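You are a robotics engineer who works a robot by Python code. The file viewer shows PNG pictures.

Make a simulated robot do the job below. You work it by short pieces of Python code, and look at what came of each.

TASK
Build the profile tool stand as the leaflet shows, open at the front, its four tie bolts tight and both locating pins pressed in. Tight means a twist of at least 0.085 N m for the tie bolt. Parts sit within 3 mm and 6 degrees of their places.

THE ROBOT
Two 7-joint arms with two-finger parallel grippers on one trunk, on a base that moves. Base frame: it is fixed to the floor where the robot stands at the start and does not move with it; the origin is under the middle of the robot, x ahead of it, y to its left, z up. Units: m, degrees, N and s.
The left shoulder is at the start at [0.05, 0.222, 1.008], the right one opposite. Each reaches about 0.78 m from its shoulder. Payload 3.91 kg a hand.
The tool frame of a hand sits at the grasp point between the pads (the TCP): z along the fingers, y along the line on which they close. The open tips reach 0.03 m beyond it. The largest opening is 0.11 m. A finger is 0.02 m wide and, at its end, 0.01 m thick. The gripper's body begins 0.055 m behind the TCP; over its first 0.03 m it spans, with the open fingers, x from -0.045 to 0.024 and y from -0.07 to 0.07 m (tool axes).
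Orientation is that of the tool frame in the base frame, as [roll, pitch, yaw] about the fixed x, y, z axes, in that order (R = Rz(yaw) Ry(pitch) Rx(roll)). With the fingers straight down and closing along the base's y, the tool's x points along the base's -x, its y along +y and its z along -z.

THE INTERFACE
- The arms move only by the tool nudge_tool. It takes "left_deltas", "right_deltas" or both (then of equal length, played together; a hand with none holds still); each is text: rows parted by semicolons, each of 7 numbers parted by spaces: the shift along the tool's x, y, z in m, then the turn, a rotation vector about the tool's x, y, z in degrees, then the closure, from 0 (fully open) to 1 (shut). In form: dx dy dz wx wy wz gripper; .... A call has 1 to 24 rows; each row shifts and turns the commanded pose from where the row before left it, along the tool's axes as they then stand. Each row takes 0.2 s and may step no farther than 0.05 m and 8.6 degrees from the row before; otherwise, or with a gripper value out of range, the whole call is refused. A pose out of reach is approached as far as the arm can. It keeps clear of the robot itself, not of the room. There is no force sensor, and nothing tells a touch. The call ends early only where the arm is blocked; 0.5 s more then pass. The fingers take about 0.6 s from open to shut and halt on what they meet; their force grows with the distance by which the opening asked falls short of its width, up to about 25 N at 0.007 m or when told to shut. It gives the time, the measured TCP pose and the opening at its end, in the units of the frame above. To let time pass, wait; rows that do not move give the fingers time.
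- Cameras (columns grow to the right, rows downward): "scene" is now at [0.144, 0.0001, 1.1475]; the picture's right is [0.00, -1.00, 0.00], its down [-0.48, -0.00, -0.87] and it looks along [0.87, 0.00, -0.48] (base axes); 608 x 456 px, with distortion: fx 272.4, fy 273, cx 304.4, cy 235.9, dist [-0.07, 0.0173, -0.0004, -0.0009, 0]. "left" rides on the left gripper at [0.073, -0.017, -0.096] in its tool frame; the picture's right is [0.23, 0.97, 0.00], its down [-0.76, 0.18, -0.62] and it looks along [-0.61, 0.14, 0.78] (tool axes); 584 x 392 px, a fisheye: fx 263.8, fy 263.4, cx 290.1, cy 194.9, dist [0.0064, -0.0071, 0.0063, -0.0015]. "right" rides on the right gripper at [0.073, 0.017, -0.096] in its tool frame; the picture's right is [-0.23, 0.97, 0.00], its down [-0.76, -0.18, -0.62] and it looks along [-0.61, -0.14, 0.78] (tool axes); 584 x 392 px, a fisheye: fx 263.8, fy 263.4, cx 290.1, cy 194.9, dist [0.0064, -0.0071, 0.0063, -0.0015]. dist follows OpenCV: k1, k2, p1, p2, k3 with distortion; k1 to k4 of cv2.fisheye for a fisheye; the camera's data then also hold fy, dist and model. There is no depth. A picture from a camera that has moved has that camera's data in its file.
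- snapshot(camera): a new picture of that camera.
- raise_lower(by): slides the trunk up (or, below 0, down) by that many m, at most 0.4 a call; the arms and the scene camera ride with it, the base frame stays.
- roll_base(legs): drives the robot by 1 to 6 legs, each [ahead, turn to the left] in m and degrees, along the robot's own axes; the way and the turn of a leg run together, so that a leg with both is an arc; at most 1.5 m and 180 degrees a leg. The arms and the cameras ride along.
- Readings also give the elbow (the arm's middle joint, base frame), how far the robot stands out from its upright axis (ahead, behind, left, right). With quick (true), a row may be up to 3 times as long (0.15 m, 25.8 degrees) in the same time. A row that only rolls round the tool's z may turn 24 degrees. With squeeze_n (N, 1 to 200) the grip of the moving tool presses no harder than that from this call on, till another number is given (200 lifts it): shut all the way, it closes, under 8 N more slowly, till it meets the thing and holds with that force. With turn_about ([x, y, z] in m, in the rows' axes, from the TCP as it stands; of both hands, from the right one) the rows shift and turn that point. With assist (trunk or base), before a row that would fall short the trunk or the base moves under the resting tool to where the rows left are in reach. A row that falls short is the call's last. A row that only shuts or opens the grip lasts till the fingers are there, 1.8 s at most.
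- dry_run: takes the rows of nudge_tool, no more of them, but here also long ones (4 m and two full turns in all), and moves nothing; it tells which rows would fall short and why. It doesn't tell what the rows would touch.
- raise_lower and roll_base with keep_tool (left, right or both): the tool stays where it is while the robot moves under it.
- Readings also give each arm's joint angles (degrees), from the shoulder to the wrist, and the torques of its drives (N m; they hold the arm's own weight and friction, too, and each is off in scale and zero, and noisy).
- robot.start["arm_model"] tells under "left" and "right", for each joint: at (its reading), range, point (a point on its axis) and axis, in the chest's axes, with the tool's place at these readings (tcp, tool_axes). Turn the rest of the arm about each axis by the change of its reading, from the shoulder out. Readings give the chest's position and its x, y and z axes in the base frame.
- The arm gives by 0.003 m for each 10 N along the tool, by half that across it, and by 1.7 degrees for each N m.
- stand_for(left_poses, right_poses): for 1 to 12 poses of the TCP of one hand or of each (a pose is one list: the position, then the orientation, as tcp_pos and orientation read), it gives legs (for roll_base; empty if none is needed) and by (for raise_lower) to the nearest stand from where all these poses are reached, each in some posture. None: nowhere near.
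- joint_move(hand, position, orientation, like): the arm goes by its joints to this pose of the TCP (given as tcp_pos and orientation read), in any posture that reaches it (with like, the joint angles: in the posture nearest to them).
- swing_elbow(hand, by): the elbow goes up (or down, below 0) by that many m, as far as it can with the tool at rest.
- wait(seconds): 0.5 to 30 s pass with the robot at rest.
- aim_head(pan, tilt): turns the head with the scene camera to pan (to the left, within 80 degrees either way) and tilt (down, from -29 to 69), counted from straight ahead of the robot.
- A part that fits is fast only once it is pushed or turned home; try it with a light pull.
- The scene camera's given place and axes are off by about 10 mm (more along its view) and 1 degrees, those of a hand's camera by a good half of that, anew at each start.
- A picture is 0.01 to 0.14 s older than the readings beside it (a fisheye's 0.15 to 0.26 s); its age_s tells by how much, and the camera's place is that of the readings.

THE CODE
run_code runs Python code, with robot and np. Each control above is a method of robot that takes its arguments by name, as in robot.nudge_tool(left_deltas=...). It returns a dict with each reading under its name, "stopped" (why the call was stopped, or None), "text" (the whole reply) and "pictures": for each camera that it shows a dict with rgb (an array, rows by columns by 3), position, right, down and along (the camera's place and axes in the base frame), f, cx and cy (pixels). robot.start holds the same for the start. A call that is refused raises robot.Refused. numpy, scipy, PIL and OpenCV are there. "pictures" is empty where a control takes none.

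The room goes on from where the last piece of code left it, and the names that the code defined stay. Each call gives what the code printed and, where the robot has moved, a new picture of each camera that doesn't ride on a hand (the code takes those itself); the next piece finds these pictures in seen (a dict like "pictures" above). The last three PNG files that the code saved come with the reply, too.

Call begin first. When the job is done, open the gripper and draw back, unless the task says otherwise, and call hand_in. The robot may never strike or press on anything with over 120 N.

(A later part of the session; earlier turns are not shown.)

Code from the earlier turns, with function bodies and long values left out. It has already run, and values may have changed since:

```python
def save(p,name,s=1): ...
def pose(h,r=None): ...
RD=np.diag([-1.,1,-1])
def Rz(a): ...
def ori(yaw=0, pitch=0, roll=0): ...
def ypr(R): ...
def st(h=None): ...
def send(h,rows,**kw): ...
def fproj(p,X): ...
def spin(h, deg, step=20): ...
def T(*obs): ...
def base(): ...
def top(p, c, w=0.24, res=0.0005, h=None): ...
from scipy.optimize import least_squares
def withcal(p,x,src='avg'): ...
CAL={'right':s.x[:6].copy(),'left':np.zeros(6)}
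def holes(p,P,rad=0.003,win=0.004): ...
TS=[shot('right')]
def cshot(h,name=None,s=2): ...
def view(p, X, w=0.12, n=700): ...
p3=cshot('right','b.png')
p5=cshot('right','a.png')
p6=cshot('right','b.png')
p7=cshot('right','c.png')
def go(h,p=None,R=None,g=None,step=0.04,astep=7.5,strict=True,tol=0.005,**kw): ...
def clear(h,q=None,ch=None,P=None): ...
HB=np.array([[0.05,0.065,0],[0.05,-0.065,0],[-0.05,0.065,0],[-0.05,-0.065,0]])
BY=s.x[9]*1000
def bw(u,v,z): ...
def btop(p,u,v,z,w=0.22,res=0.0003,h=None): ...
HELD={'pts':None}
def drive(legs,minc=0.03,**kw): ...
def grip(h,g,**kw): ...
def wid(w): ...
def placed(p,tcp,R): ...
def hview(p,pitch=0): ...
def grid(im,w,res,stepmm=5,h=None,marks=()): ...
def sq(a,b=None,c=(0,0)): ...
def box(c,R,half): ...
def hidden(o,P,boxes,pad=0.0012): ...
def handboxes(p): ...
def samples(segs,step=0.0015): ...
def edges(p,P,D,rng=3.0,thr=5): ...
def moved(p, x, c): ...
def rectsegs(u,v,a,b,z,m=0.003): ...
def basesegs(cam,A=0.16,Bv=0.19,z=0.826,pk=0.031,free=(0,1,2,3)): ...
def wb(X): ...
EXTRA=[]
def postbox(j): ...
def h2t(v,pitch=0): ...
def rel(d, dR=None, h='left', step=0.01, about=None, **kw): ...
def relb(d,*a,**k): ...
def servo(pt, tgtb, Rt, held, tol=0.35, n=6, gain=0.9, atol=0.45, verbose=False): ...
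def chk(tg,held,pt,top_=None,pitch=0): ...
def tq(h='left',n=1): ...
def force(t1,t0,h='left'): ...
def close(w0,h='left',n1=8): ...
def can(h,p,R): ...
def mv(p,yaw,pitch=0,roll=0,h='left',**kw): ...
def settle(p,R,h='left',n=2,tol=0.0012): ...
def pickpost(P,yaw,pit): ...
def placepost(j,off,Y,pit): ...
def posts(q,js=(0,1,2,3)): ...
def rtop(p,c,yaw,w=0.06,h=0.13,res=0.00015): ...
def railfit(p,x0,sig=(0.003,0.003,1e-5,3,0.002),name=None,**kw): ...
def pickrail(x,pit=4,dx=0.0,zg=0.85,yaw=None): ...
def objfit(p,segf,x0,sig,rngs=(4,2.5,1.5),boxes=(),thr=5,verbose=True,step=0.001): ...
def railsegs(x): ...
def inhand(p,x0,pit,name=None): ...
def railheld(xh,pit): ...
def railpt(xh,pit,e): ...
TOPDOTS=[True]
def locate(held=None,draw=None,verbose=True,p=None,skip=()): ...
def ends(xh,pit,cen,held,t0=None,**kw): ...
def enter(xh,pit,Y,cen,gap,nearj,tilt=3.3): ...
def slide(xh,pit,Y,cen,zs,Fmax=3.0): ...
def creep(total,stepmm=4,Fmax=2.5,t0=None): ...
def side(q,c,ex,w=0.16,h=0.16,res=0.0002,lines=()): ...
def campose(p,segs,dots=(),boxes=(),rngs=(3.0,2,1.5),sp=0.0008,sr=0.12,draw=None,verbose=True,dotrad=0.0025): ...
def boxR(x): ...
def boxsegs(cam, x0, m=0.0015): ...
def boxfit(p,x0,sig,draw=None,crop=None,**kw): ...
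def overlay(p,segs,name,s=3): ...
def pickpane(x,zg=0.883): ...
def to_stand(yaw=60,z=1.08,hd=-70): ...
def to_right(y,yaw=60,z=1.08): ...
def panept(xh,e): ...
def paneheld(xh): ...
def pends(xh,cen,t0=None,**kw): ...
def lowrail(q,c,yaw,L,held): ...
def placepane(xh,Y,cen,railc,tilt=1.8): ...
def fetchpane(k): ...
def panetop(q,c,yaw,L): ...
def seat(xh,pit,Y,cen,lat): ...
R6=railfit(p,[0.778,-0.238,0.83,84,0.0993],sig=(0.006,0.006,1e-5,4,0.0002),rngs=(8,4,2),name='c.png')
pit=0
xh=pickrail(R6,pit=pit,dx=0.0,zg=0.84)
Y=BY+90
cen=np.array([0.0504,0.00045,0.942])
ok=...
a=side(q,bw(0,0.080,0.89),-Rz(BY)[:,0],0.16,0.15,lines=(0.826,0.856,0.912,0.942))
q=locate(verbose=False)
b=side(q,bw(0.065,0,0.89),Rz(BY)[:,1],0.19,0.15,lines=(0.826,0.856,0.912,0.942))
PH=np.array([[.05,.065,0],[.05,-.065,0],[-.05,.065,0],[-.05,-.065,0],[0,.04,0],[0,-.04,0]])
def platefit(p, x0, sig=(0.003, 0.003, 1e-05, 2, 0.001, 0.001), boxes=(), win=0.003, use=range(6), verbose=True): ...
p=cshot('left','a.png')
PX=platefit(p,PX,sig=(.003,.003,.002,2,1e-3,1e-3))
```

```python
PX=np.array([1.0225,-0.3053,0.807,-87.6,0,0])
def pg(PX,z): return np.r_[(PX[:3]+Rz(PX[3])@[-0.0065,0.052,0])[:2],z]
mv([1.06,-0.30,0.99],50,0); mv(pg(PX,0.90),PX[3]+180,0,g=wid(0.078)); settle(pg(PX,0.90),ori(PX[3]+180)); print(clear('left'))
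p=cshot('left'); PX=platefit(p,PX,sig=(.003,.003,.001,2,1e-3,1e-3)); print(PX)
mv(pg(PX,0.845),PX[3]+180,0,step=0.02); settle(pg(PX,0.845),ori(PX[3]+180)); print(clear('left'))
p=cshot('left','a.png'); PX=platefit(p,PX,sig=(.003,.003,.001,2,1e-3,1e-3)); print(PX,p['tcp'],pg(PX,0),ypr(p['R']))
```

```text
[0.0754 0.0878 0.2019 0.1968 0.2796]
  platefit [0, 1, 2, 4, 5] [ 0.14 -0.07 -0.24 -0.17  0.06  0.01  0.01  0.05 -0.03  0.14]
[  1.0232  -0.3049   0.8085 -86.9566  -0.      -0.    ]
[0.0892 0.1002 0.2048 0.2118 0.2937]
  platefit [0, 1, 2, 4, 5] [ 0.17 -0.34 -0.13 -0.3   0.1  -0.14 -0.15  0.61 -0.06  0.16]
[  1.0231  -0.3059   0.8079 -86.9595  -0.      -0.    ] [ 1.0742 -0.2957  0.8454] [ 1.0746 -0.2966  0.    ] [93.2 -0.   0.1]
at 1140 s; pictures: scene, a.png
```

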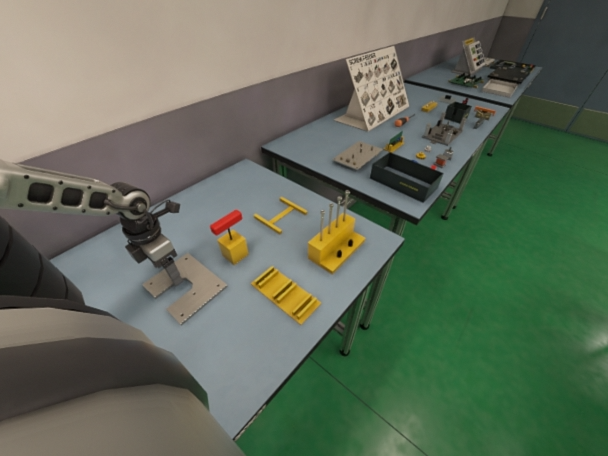

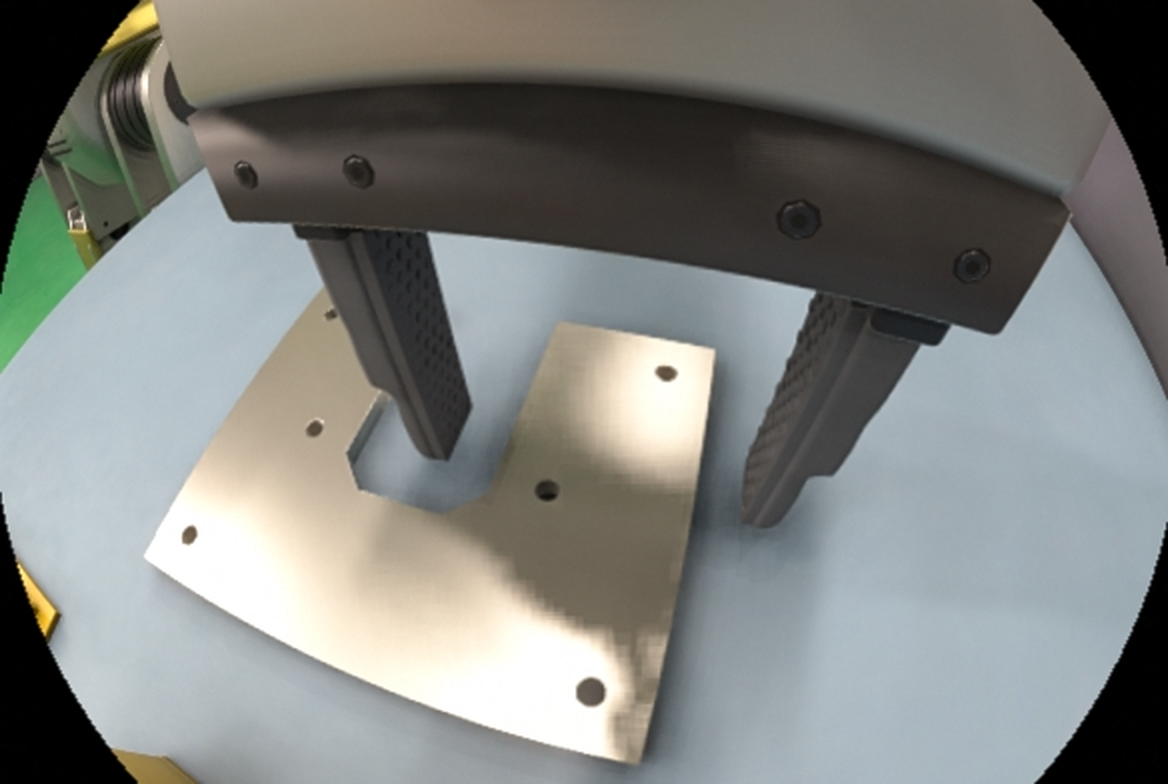

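```python
t0=tq(n=3); rel([0,0,-0.009],step=0.005); creep(8,2,Fmax=2.0,t0=t0); print(pose('left')[0])
rel([0,0,0.001]); p=cshot('left'); print(p['tcp'])
print(close(0.064,n1=10)); pe=cshot('left'); zg=pe['tcp'][2]; print(zg)
x1=platefit(hview(pe),[-0.0065,0.052,0.808-zg,180,0,0],sig=(.003,.003,.002,2,1,1)); print(x1)
t0=tq(n=3); rel([0,0,0.015],step=0.004); print('F',force(tq(n=3),t0))
pf=cshot('left','a.png'); x2=platefit(hview(pf),x1,sig=(.003,.003,.002,2,3,3)); print(x2,pf['w'])
```

```text
cmd 2 moved 0.4 F [-0.5 -0.5 -0.1]
cmd 4 moved 2.7 F [-0.5 -1.2 -1.6]
cmd 6 moved 4.9 F [-0.9 -1.3 -3.4]
cmd 8 moved 5.9 F [-0.6 -2.3  0.9]
[ 1.0745 -0.2955  0.8296]
[ 1.074  -0.2957  0.8297]
(0.0555, 0.0559)
0.8298
  platefit [0, 1, 2, 3, 4, 5] [ 0.05 -0.28 -0.09 -0.24  0.24 -0.31 -0.08  0.07 -0.17  0.59  0.02  0.14]
[ -0.0083   0.0518  -0.0225 180.3287   0.1443  -0.1581]
F [ 0.4332  0.4999 -7.1516]
  platefit [0, 1, 2, 3, 4, 5] [-0.19 -0.74 -0.35 -0.46  0.24 -1.05  0.03  0.36  0.36  1.73 -0.15  0.07]
[ -0.0083   0.0518  -0.0227 180.2583   0.4723  -0.6542] 0.0558
at 1156 s; pictures: scene, a.png
```

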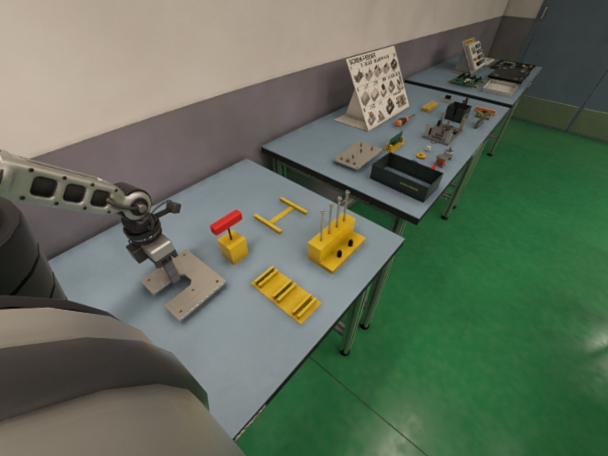

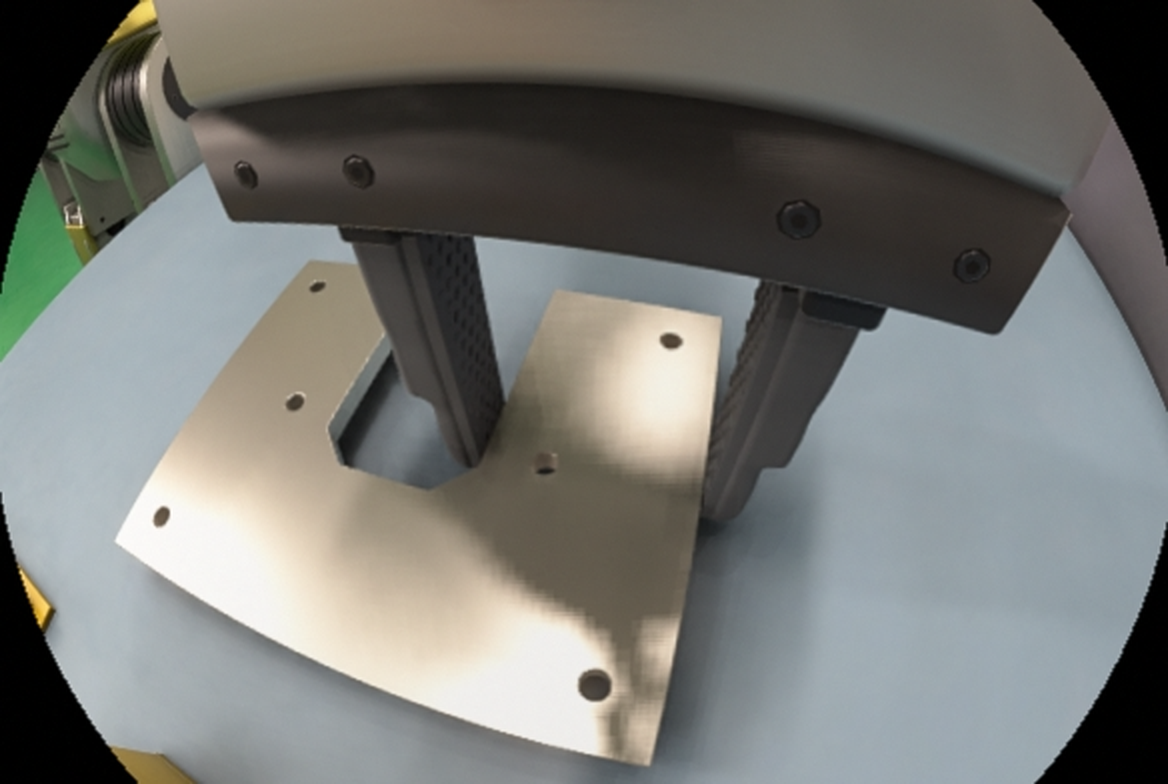

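```python
def platesegs(cam,x0,holes_=True):
    o=(cam-np.array(x0[:3]))@boxR(x0); L=[]
    # outline, counter-clockwise; keep edges whose side wall faces away from the camera
    V=np.array([(-.065,-.08),(.065,-.08),(.065,.08),(-.065,.08),(-.065,.024),(.005,.024),(.015,.014),(.015,-.014),(.005,-.024),(-.065,-.024)])
    for i in range(len(V)):
        a,b=V[i],V[(i+1)%len(V)]; d=(b-a)/np.linalg.norm(b-a); n=np.array([d[1],-d[0]])
        if (o[:2]-a)@n<0 and np.linalg.norm(b-a)>0.02:
            k=max(1,int(np.linalg.norm(b-a)/0.04)); a2=a+d*.002; b2=b-d*.002
            for j in range(k): L.append((np.r_[a2+(b2-a2)*j/k,0],np.r_[a2+(b2-a2)*(j+1)/k,0]))
    def f(x):
        R=boxR(x); return [(x[:3]+R@a,x[:3]+R@b) for a,b in L]
    return f
def plateedge(p,x0,sig=(.002,.002,.001,1,1.5,1.5),draw=None,**kw):
    x0=np.array(x0,float); f=platesegs(p['position'],x0); x=objfit(p,f,x0,sig,rngs=(3,2,1.5),step=0.002,**kw)
    if draw: overlay(p,f(x),draw,2)
    return x
print(plateedge(hview(pe),x1)); x2=plateedge(hview(pf),x2); print(x2)
robot.wait(seconds=4); pf=cshot('left'); print(plateedge(hview(pf),x2,verbose=False))
rel([0,0,0.06],step=0.01); pf=cshot('left'); xp=plateedge(hview(pf),x2,verbose=False,draw='a.png'); print(xp)
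```

```text
objfit [(0, 21, 0.09), (1, 21, -0.06), (2, 20, -0.1), (3, 19, -0.16), (4, 19, -0.11), (5, 19, 0.11), (6, 19, 0.11), (7, 21, 0.26), (8, 21, -0.07), (9, 20, -0.14), (10, 25, -0.1), (11, 31, 0.41), (12, 11, 0.33), (13, 12, -0.05)]
[ -0.0081   0.0517  -0.0225 180.4188   0.0431  -0.2449]
  objfit [(0, 21, 0.04), (1, 21, 0.0), (2, 20, -0.15), (3, 19, -0.05), (4, 19, -0.11), (5, 19, 0.07), (6, 19, 0.09), (7, 21, 0.22), (8, 21, -0.11), (9, 20, -0.05), (10, 26, -0.11), (11, 32, 0.38), (12, 12, 0.29), (13, 12, 0.03)]
[ -0.0081   0.0518  -0.0223 180.4128   0.0756  -0.3878]
[ -0.0081   0.0518  -0.0223 180.4364   0.0499  -0.3793]
[ -0.0081   0.0518  -0.0223 180.4865  -0.0195  -0.3803]
at 1163 s; pictures: scene, a.png
```

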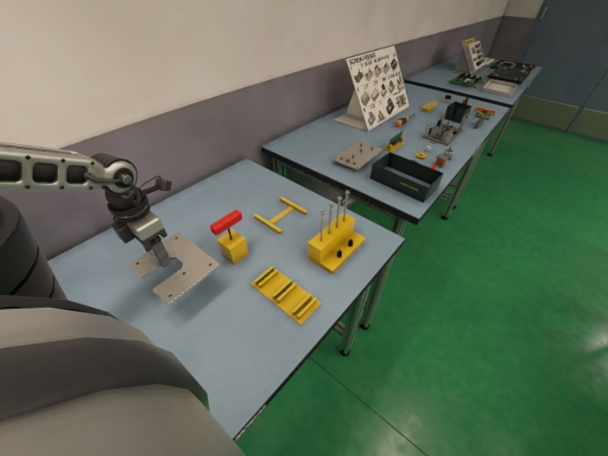

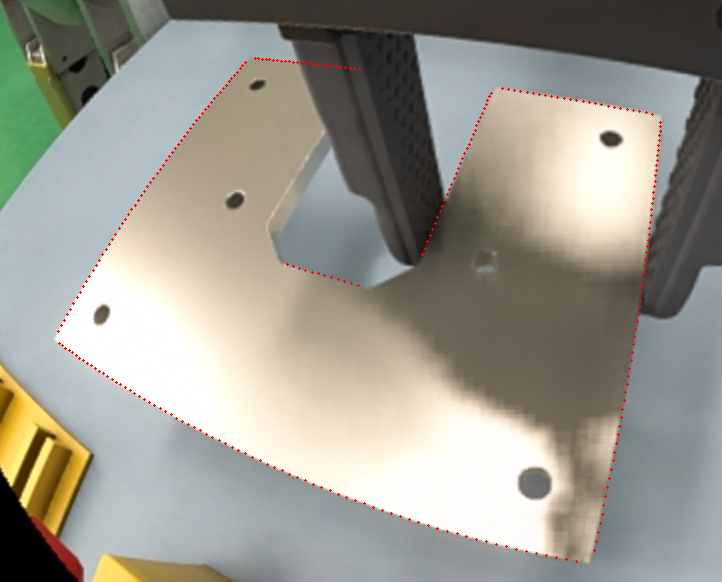

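```python
def platept(xp,u=0,v=0,z=-0.008): return h2t(np.array(xp[:3])+boxR(xp)@[u,v,z])
def plateheld(xp): return box(platept(xp,0,0,-0.004),RD.T@boxR(xp),[0.065,0.08,0.004])
HELD['pts']=[platept(xp,u,v) for u in(-.065,.065) for v in(-.08,.08)]
mv([1.09,-0.28,1.02],93,0,step=0.015)
mv([1.14,-0.24,1.04],165,0,step=0.012,astep=4); st('left')
b=base(); drive([[0,-90-b[2]],[-(0.19-b[1]),0]]); st('left')
mv([1.16,0.02,1.04],150,0,step=0.012,astep=4)
drive([[0,-70-base()[2]]]); st('left')
pf=cshot('left'); xp=plateedge(hview(pf),xp,verbose=False); print(xp)
Rp=ori(BY+180)@(RD.T@(Rz(180)@boxR(xp).T)@RD); print(ypr(Rp), ypr(Rp@RD.T@boxR(xp)@RD))
cen=np.array([0.0,0.00025,0.942]); pt=platept(xp)
go('left',bw(*cen)-Rp@pt+[0,0,0.06],Rp,step=0.012,astep=4); st('left'); print(clear('left'))
q=locate(plateheld(xp),'a.png'); print((wb(q['tcp']+q['R']@pt)-cen)*1000)
```

```text
left [ 1.1416 -0.241   1.0409] ypr [164.7  -0.    0.3] w 0.0558 q [78.3, 121.5, -88.4, 92.3, -84.0, 81.1, 44.1] elb [ 0.978 -0.004  1.272]
base [  0.4945   0.1788 -89.7   ] sweep clearance 0.112
left [1.1381 0.0305 1.0393] ypr [163.7  -0.    0.3] w 0.0558 q [78.3, 121.5, -88.4, 92.4, -84.0, 81.1, 44.0] elb [0.982 0.268 1.273]
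base [  0.4935   0.1857 -70.    ] sweep clearance 0.113
left [1.1758 0.2583 1.0439] ypr [170.1   0.1   0.1] w 0.0558 q [77.5, 117.2, -86.9, 84.8, -83.5, 82.4, 27.3] elb [0.935 0.414 1.267]
[ -0.008    0.0517  -0.0224 180.3473   0.1506  -0.44  ]
[159.2487  -0.1479  -0.4409] [-20.4029  -0.       0.    ]
left [1.1398 0.2801 1.0345] ypr [159.3  -0.4  -0.2] w 0.0558 q [77.4, 125.3, -89.9, 95.4, -84.0, 78.9, 18.7] elb [0.906 0.443 1.276]
[0.1408 0.1485 0.1807 0.1565 0.2501]
campose n 111 dots 0 med px 0.33 dx [0.28 0.3  0.15] dr [ 0.03 -0.03  0.01]
[ 1.4539  1.0817 62.2439]
at 1177 s; pictures: scene, a.png
```

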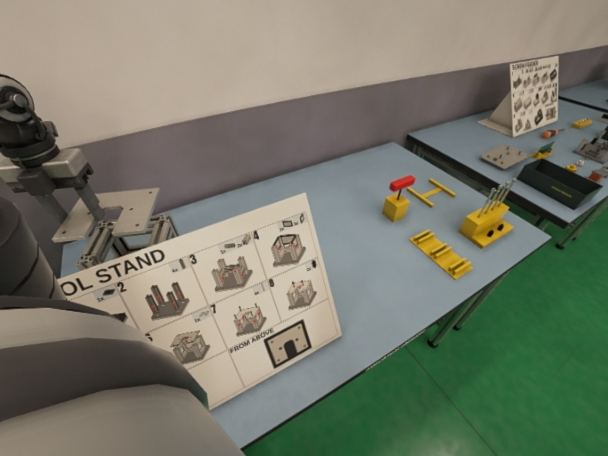

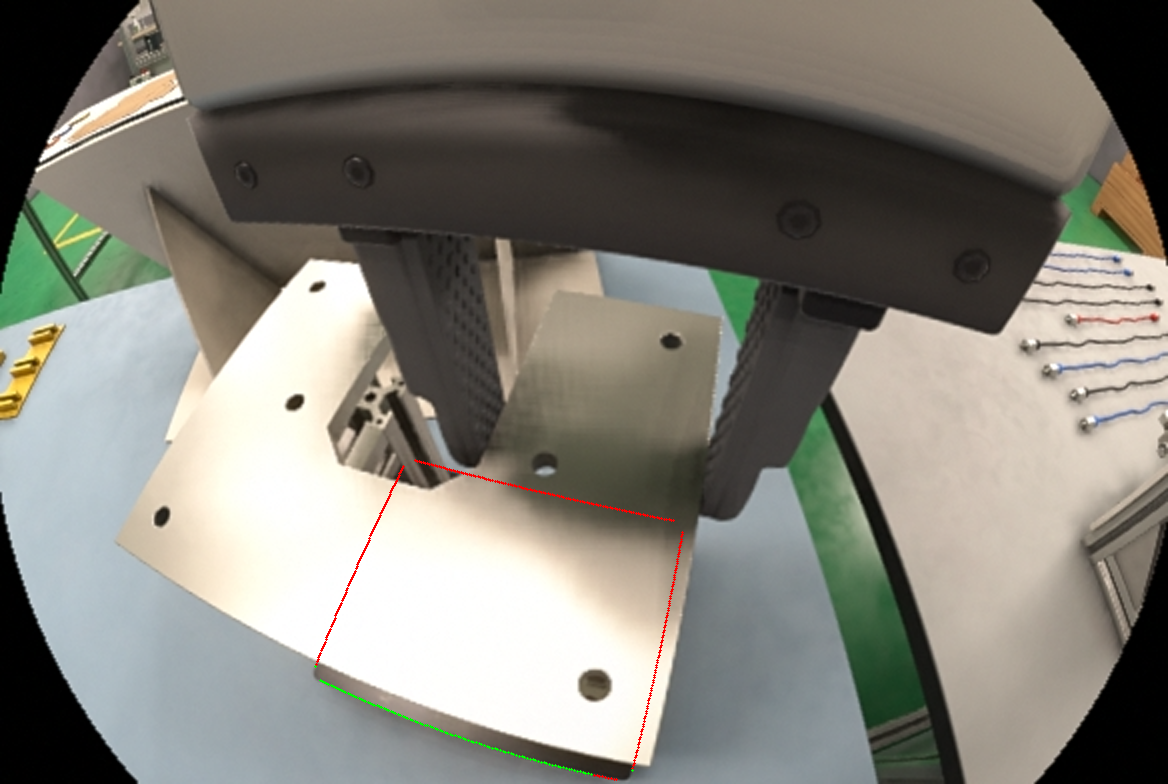

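```python
held=plateheld(xp); TOPDOTS[0]=False
relb([-1.4,-1,-45],step=0.01)
q,e=servo(pt,cen+[0,0,0.006],Rp,held,n=1,tol=0.4,atol=0.3)
q,e=servo(pt,cen+[0,0,0.002],Rp,held,n=6,tol=0.35,atol=0.25,gain=0.8)
q=locate(held,'a.png'); print(q['res'])
print([np.round((wb(q['tcp']+q['R']@platept(xp,u,v))-[u,v,0.942])*1000,1) for u,v,_ in HB])
save(np.hstack([grid(btop(q,0.05,0.065,z,0.02,0.00004),0.02,0.00004,marks=[sq(0.006)]) for z in (0.942,0.952)]),'b.png')
```

```text
err [-0.52 -0.92 12.22] ang [-0.03  0.13 -0.14]
  err [1.13 0.06 1.72] ang [-0.04  0.04 -0.13]
  err [1.05 0.07 5.72] ang [-0.04  0.03 -0.13]
  err [-0.34 -0.36  0.  ] ang [ 0.01  0.05 -0.2 ]
  err [-0.35 -0.41 -0.02] ang [ 0.    0.06 -0.2 ]
  err [-0.38  1.33  0.55] ang [ 0.11 -0.17  0.44]
  err [-0.02  0.44  0.02] ang [-0.07  0.35 -0.08]
  err [0.02 0.41 0.18] ang [ 0.13  0.1  -0.04]
  err [ 0.21 -0.64 -0.12] ang [ 0.06  0.07 -0.03]
campose n 100 dots 0 med px 0.44 dx [-0.09  0.66 -0.06] dr [0.07 0.01 0.  ]
[(0, 96, -0.07), (3, 3, -0.01)]
[array([ 0.2, -0.3,  1.9]), array([ 0.3, -0.3,  2. ]), array([ 0.2, -0.4,  1.8]), array([ 0.3, -0.4,  1.8])]
at 1187 s; pictures: scene, a.png, b.png
```

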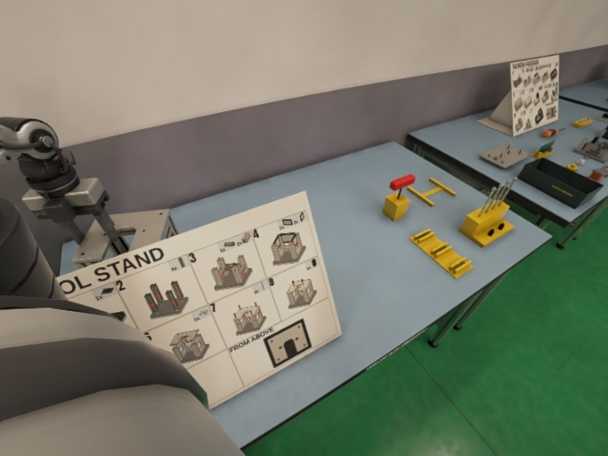

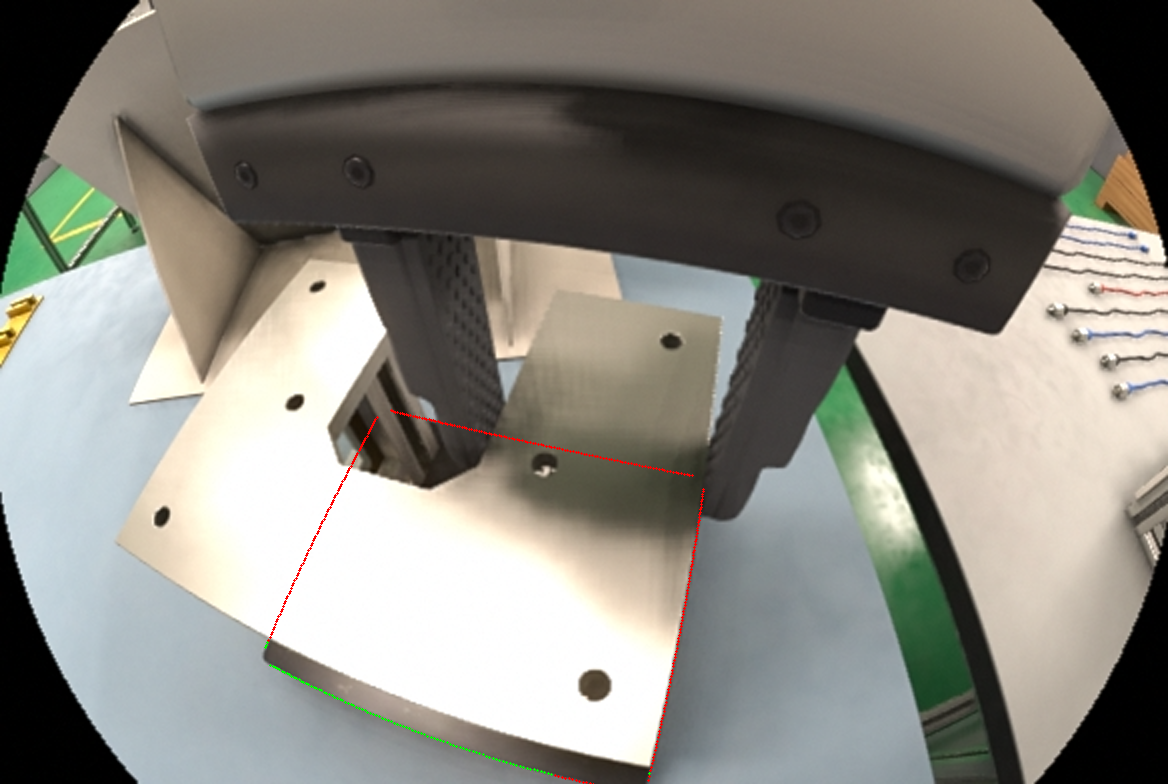

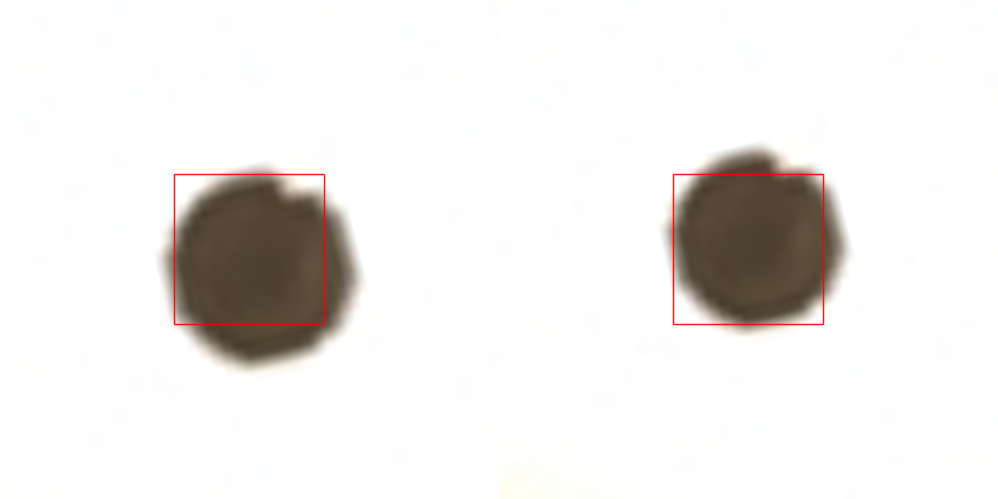

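```python
t0=tq(n=3); relb([-0.2,0.5,-2.5],step=0.002); print(force(tq(n=2),t0))
def pstat():
    q=locate(held,verbose=False); E=np.array([(wb(q['tcp']+q['R']@platept(xp,u,v))-[u,v,0.942])*1000 for u,v,_ in HB]); print(np.round(E,1).tolist(),q['res']); return q,E
q,E=pstat(); 
save(np.hstack([grid(btop(q,0.05,0.065,z,0.02,0.00004),0.02,0.00004,marks=[sq(0.006)]) for z in (0.942,0.950)]),'b.png')
```

```text
[ 0.0433 -0.2799  1.1162]
[[0.3, 0.5, 0.8], [0.5, 0.5, 1.2], [0.3, 0.3, 0.7], [0.5, 0.3, 1.1]] [(0, 96, -0.05), (3, 3, -0.01)]
at 1191 s; pictures: scene, b.png
```

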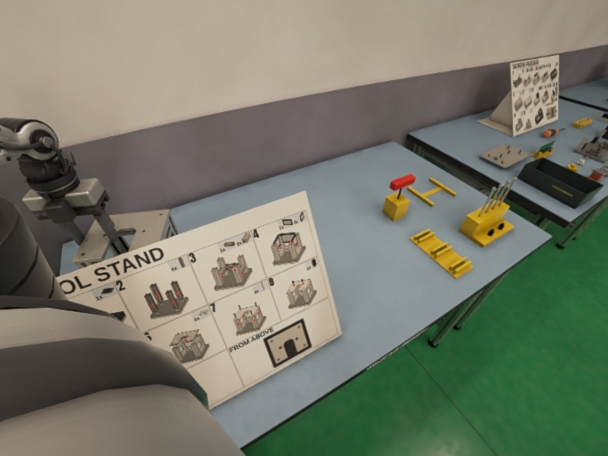

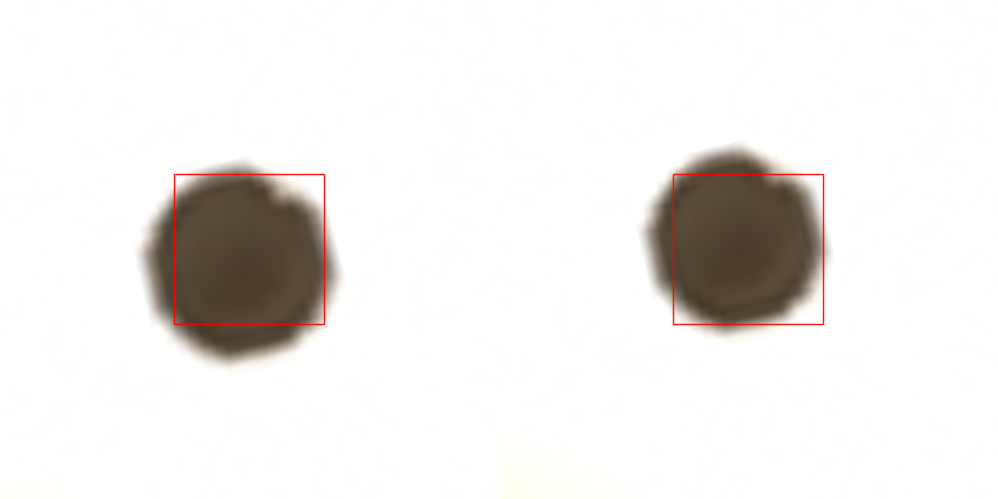

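```python
relb([-0.2,0,-1.8],step=0.002); print(force(tq(n=2),t0)); q,E=pstat()
print(grip('left',wid(0.068))); HELD['pts']=None
rel([0,0,0.06],step=0.015); EXTRA.append(box(bw(0,0,0.946),Rz(BY),[0.065,0.08,0.004]))
PLT=[]
for yw,u,v in((180,0.03,0.03),(90,0.03,-0.04),(270,0.0,0.04)):
    mv(bw(u,v,1.05),BY+yw,0,g=0); q=locate(draw='a.png' if yw==180 else None); print(q['res'])
    x=plateedge(q,[*bw(0,0,0.95),BY,0,0],sig=(.002,.002,1e-5,1,1e-3,1e-3),verbose=False); print('plate',np.round((wb(x[:3]))[:2]*1000,2),round(x[3]-BY,2)); PLT.append(q)
```

```text
[-0.2136 -0.3623  3.7439]
[[-0.1, 0.2, -0.9], [0.1, 0.2, 0.2], [-0.1, 0.1, -0.5], [0.1, 0.1, 0.5]] [(0, 93, -0.14), (3, 3, 0.01)]
0.0675
campose n 23 dots 0 med px 0.06 dx [0.21 0.55 0.41] dr [ 0.06 -0.02 -0.01]
[(1, 15, -0.06), (2, 8, 0.02)]
plate [-0.75  0.11] 0.07
campose n 80 dots 0 med px 0.08 dx [ 0.23 -0.08  0.64] dr [ 0.01 -0.01 -0.02]
[(0, 72, 0.05), (1, 8, -0.07)]
plate [0.08 0.64] 0.25
campose n 19 dots 0 med px 0.12 dx [-0.58  0.22  0.9 ] dr [ 0.02  0.07 -0.01]
[(0, 8, 0.11), (1, 11, -0.14)]
plate [-0.47 -0.08] 0.11
at 1204 s; pictures: scene, a.png
```

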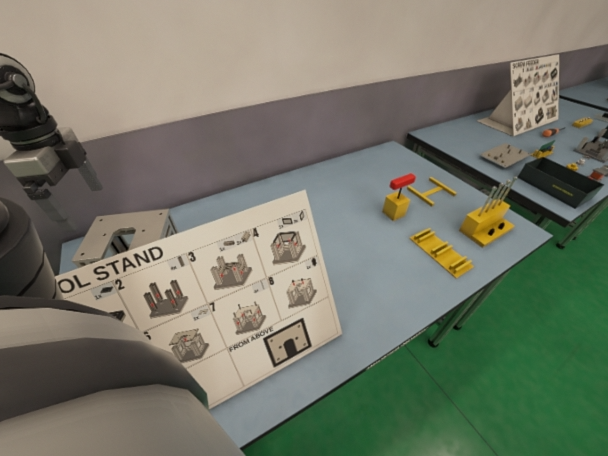

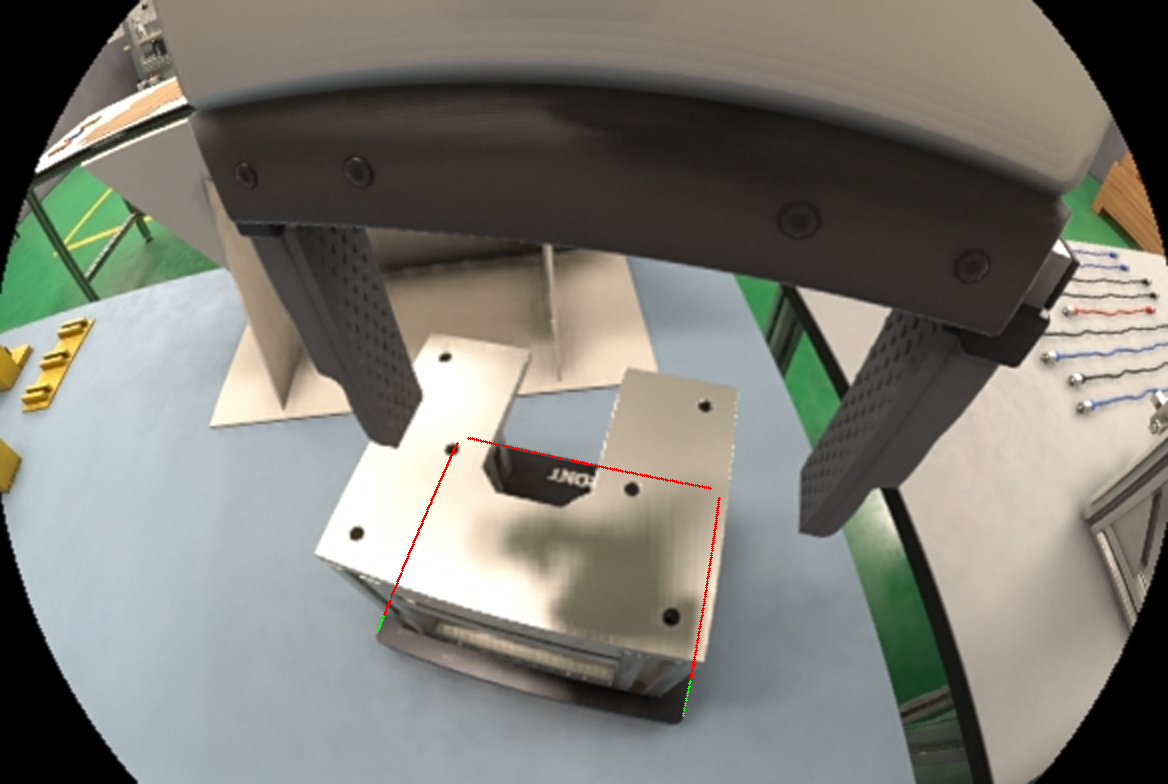

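```python
PLX=np.array([*bw(-0.0003,0.00025,0.95),BY+0.15,0,0])
for a,b,c in(((581,293),(563,283),(1018,540)),((632,277),(619,265),(1052,497)),((681,264),None,(1080,465)),((724,252),None,(1102,437))):
    print(T(*[(pp,uv) for pp,uv in((p5,a),(p6,b),(p7,c)) if uv]))
print('holes',[T((p5,a),(p6,b)) for a,b in(((585,405),(571,404)),((628,390),(616,387)))],T((p5,(585,405)),(p7,(915,646))))
print('pins',T((p5,(643,468)),(p7,(960,703))),T((p5,(705,441)),(p7,(1010,651))))
mv(bw(0.03,-0.03,1.07),BY+160,0)
to_right(-0.22)
mv([0.95,-0.55,1.08],0,0); mv([0.845,-0.60,1.05],-40,0); st('left'); print(clear('left'))
pb1=cshot('left','a.png')
```

```text
(array([ 0.8383, -0.5912,  0.9494]), [1.0, 0.8, 1.6])
(array([ 0.8396, -0.6238,  0.9494]), [0.8, 1.3, 1.3])
(array([ 0.8389, -0.655 ,  0.9495]), [0.8, 0.8])
(array([ 0.8386, -0.6864,  0.9502]), [0.6, 0.6])
holes [(array([ 0.8435, -0.5937,  0.8534]), [0.3, 0.3]), (array([ 0.8307, -0.619 ,  0.8683]), [0.4, 0.4])] (array([ 0.8382, -0.5907,  0.8593]), [0.6, 0.6])
pins (array([ 0.7964, -0.6132,  0.8269]), [0.2, 0.2]) (array([ 0.7963, -0.6632,  0.8267]), [0.5, 0.5])
base [  0.4963  -0.2218 -89.6   ] sweep clearance 0.112
left [ 1.0801 -0.435   1.0783] ypr [40.2 -0.  -0.1] w 0.1101 q [77.6, 115.5, -77.1, 101.6, -84.5, 90.3, -63.3] elb [ 0.992 -0.159  1.263]
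left [ 0.8435 -0.5972  1.0479] ypr [-40.2  -0.3  -0. ] w 0.1101 q [73.1, 75.7, -71.0, 113.3, -92.5, 94.0, -93.5] elb [ 0.999 -0.357  1.22 ]
[0.2036 0.2521 0.4636 0.4341 0.4632]
at 1217 s; pictures: scene, a.png
```

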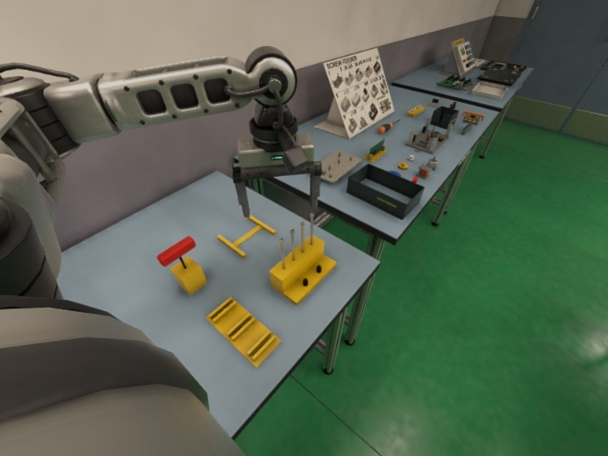

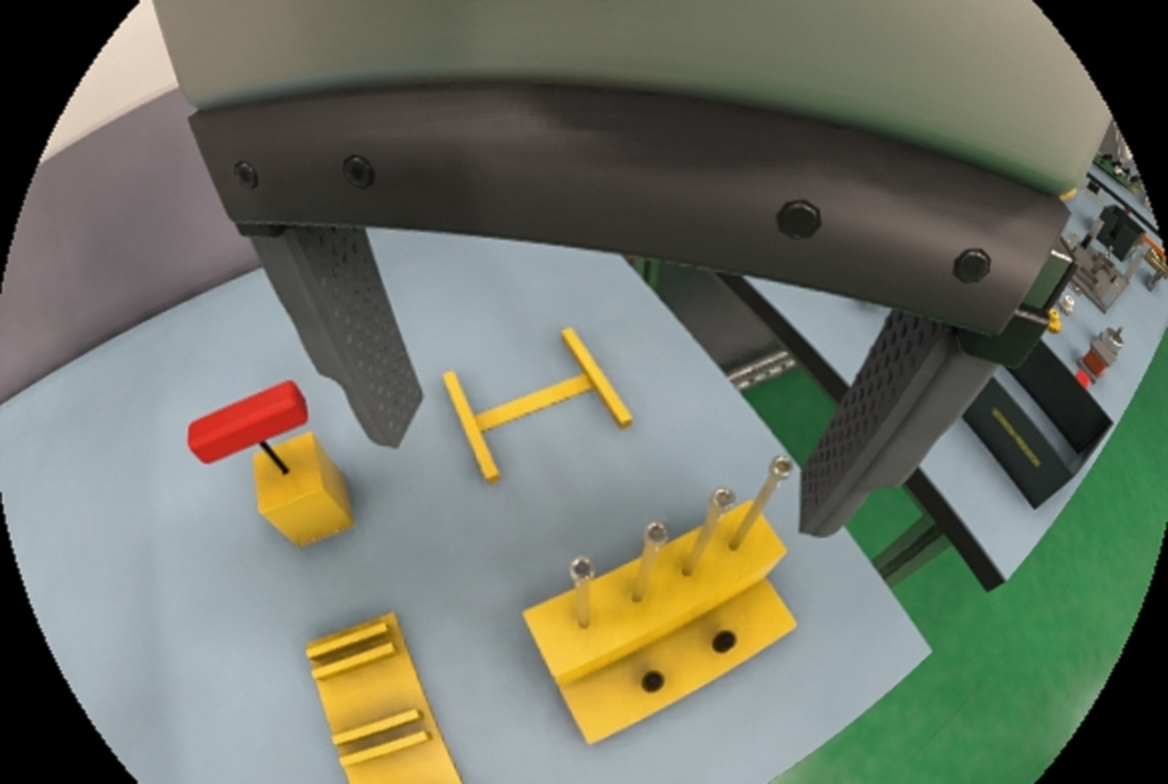

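```python
B0=np.array([0.8395,-0.592,0.95])
mv([0.84,-0.592,0.995],0,0,g=wid(0.04)); pb2=cshot('left')
mv([0.84,-0.592,0.995],-90,0); pb3=cshot('left','a.png'); st('left')
save(np.vstack([np.hstack([top(p,B0,0.03,0.00006) for p in (pb1,pb2,pb3)]),np.hstack([view(p,B0-[0,0,0.005],0.03,500) for p in (pb1,pb2,pb3)])]),'b.png')
```

```text
left [ 0.8409 -0.5937  0.9953] ypr [-90.1  -0.1   0. ] w 0.0402 q [65.9, 75.4, -73.9, 113.8, -98.3, 85.8, -142.5] elb [ 0.999 -0.354  1.208]
Traceback (most recent call last):
  File "code109", line 5, in <module>
    save(np.vstack([np.hstack([top(p,B0,0.03,0.00006) for p in (pb1,pb2,pb3)]),np.hstack([view(p,B0-[0,0,0.005],0.03,500) for p in (pb1,pb2,pb3)])]),'b.png')
         ~~~~~~~~~^^^^^^^^^^^^^^^^^^^^^^^^^^^^^^^^^^^^^^^^^^^^^^^^^^^^^^^^^^^^^^^^^^^^^^^^^^^^^^^^^^^^^^^^^^^^^^^^^^^^^^^^^^^^^^^^^^^^^^^^^^^^^^^^^^
ValueError: all the input array dimensions except for the concatenation axis must match exactly, but along dimension 1, the array at index 0 has size 1497 and the array at index 1 has size 1500
at 1223 s; pictures: scene, a.png
```

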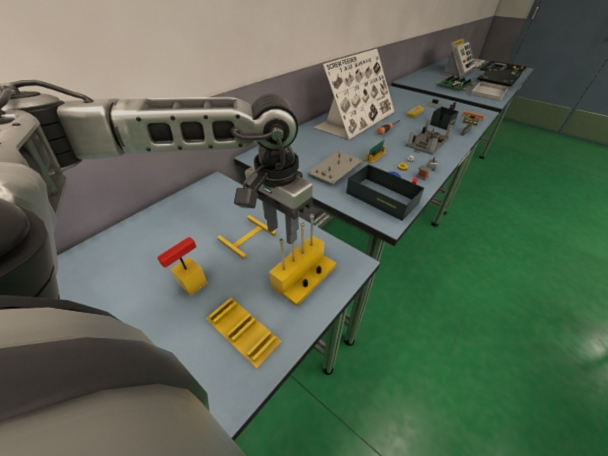

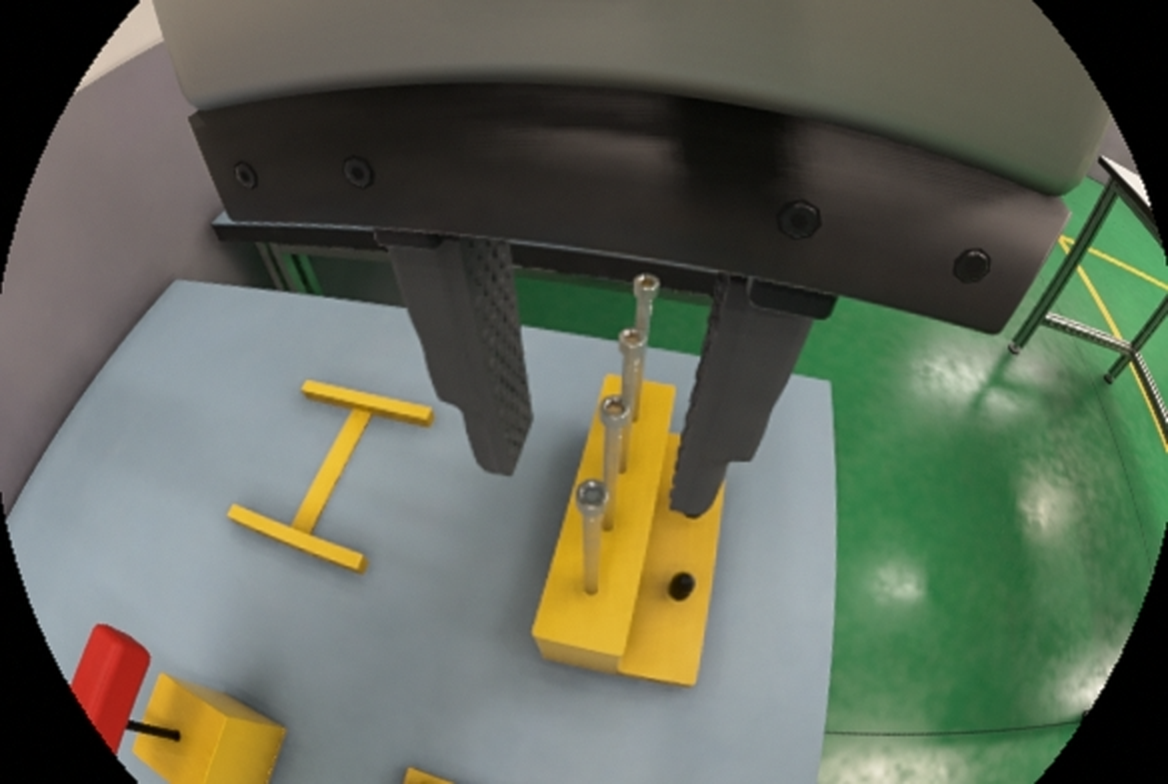

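```python
import inspect
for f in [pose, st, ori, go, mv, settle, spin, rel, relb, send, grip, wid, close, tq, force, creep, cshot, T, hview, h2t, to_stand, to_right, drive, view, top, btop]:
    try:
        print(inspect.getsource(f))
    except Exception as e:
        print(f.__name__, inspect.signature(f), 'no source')
```

```text
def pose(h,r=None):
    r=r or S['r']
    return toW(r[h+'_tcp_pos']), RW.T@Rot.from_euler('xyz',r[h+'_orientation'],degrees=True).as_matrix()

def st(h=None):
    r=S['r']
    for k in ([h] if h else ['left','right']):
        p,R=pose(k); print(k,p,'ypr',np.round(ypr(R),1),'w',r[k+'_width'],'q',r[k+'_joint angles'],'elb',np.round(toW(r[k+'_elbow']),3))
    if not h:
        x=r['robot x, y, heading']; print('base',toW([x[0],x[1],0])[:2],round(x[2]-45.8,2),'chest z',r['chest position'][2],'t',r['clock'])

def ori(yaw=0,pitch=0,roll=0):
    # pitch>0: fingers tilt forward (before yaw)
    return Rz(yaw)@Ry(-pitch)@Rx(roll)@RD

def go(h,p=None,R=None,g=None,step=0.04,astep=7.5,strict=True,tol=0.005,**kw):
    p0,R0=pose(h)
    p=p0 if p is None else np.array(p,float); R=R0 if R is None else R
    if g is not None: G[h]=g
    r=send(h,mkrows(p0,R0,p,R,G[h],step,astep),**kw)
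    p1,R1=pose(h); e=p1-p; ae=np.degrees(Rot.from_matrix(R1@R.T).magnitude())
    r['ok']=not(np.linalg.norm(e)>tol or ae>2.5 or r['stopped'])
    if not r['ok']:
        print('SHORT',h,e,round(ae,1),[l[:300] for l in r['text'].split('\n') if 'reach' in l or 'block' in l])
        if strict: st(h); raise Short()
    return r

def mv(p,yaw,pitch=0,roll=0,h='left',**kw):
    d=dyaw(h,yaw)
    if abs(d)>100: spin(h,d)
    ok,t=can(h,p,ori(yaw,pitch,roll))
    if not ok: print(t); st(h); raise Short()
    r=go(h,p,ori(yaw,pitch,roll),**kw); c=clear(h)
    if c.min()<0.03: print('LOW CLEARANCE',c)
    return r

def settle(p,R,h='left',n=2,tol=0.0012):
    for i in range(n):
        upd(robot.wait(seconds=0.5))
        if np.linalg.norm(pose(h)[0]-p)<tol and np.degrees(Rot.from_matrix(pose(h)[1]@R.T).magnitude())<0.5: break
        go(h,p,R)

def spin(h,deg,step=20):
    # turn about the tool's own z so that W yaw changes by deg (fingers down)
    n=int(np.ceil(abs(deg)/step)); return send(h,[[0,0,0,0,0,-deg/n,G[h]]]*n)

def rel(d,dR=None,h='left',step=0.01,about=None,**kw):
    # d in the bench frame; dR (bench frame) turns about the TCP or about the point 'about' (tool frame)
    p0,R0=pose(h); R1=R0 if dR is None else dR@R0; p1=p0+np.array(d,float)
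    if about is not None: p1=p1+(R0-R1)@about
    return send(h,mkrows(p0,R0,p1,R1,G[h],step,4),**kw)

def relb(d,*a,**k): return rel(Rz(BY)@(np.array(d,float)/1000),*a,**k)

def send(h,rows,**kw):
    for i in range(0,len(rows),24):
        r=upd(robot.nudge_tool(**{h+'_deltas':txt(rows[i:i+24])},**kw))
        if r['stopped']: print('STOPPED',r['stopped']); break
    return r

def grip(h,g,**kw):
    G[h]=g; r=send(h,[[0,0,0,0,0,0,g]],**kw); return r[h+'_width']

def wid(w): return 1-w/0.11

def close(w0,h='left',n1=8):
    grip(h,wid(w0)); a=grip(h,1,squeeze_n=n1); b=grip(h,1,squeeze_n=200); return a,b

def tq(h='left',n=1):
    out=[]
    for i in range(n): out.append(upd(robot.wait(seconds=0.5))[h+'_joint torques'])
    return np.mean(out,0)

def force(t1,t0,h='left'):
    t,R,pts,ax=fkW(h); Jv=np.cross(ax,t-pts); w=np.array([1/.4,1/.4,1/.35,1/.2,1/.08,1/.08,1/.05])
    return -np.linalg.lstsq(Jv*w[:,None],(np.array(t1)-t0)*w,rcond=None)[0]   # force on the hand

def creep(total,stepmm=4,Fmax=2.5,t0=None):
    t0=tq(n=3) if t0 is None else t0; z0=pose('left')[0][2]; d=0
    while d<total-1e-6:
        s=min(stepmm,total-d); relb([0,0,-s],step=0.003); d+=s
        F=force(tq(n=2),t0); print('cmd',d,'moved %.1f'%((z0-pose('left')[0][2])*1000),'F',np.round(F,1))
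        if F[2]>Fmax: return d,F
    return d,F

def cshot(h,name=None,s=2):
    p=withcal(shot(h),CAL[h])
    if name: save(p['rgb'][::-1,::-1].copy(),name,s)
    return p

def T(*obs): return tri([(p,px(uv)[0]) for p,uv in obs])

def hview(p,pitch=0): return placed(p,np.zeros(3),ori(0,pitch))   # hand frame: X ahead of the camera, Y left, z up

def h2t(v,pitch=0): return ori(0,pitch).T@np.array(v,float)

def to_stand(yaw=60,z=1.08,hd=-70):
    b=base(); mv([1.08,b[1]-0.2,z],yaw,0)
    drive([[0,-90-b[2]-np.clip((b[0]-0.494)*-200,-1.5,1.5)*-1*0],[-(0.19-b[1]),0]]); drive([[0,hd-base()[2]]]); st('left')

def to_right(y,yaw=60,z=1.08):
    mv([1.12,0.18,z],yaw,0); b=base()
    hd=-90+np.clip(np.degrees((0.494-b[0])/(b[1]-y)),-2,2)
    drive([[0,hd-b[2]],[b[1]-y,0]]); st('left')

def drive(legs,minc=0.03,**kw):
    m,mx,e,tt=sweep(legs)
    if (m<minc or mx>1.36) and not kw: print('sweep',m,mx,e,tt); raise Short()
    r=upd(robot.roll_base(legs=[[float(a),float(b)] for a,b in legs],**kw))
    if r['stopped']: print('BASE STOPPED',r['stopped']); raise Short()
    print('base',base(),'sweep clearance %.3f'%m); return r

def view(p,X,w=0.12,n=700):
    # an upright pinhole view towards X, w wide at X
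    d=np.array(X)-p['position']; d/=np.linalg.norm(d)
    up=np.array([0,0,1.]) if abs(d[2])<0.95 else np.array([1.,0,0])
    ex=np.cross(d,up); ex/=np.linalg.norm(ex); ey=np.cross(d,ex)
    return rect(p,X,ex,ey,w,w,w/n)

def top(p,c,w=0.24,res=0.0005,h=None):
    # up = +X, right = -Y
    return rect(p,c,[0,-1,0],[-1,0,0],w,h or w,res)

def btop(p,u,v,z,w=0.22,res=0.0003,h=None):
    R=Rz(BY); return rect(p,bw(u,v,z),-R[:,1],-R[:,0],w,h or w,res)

at 1223 s; pictures: none, as the robot has not moved
```

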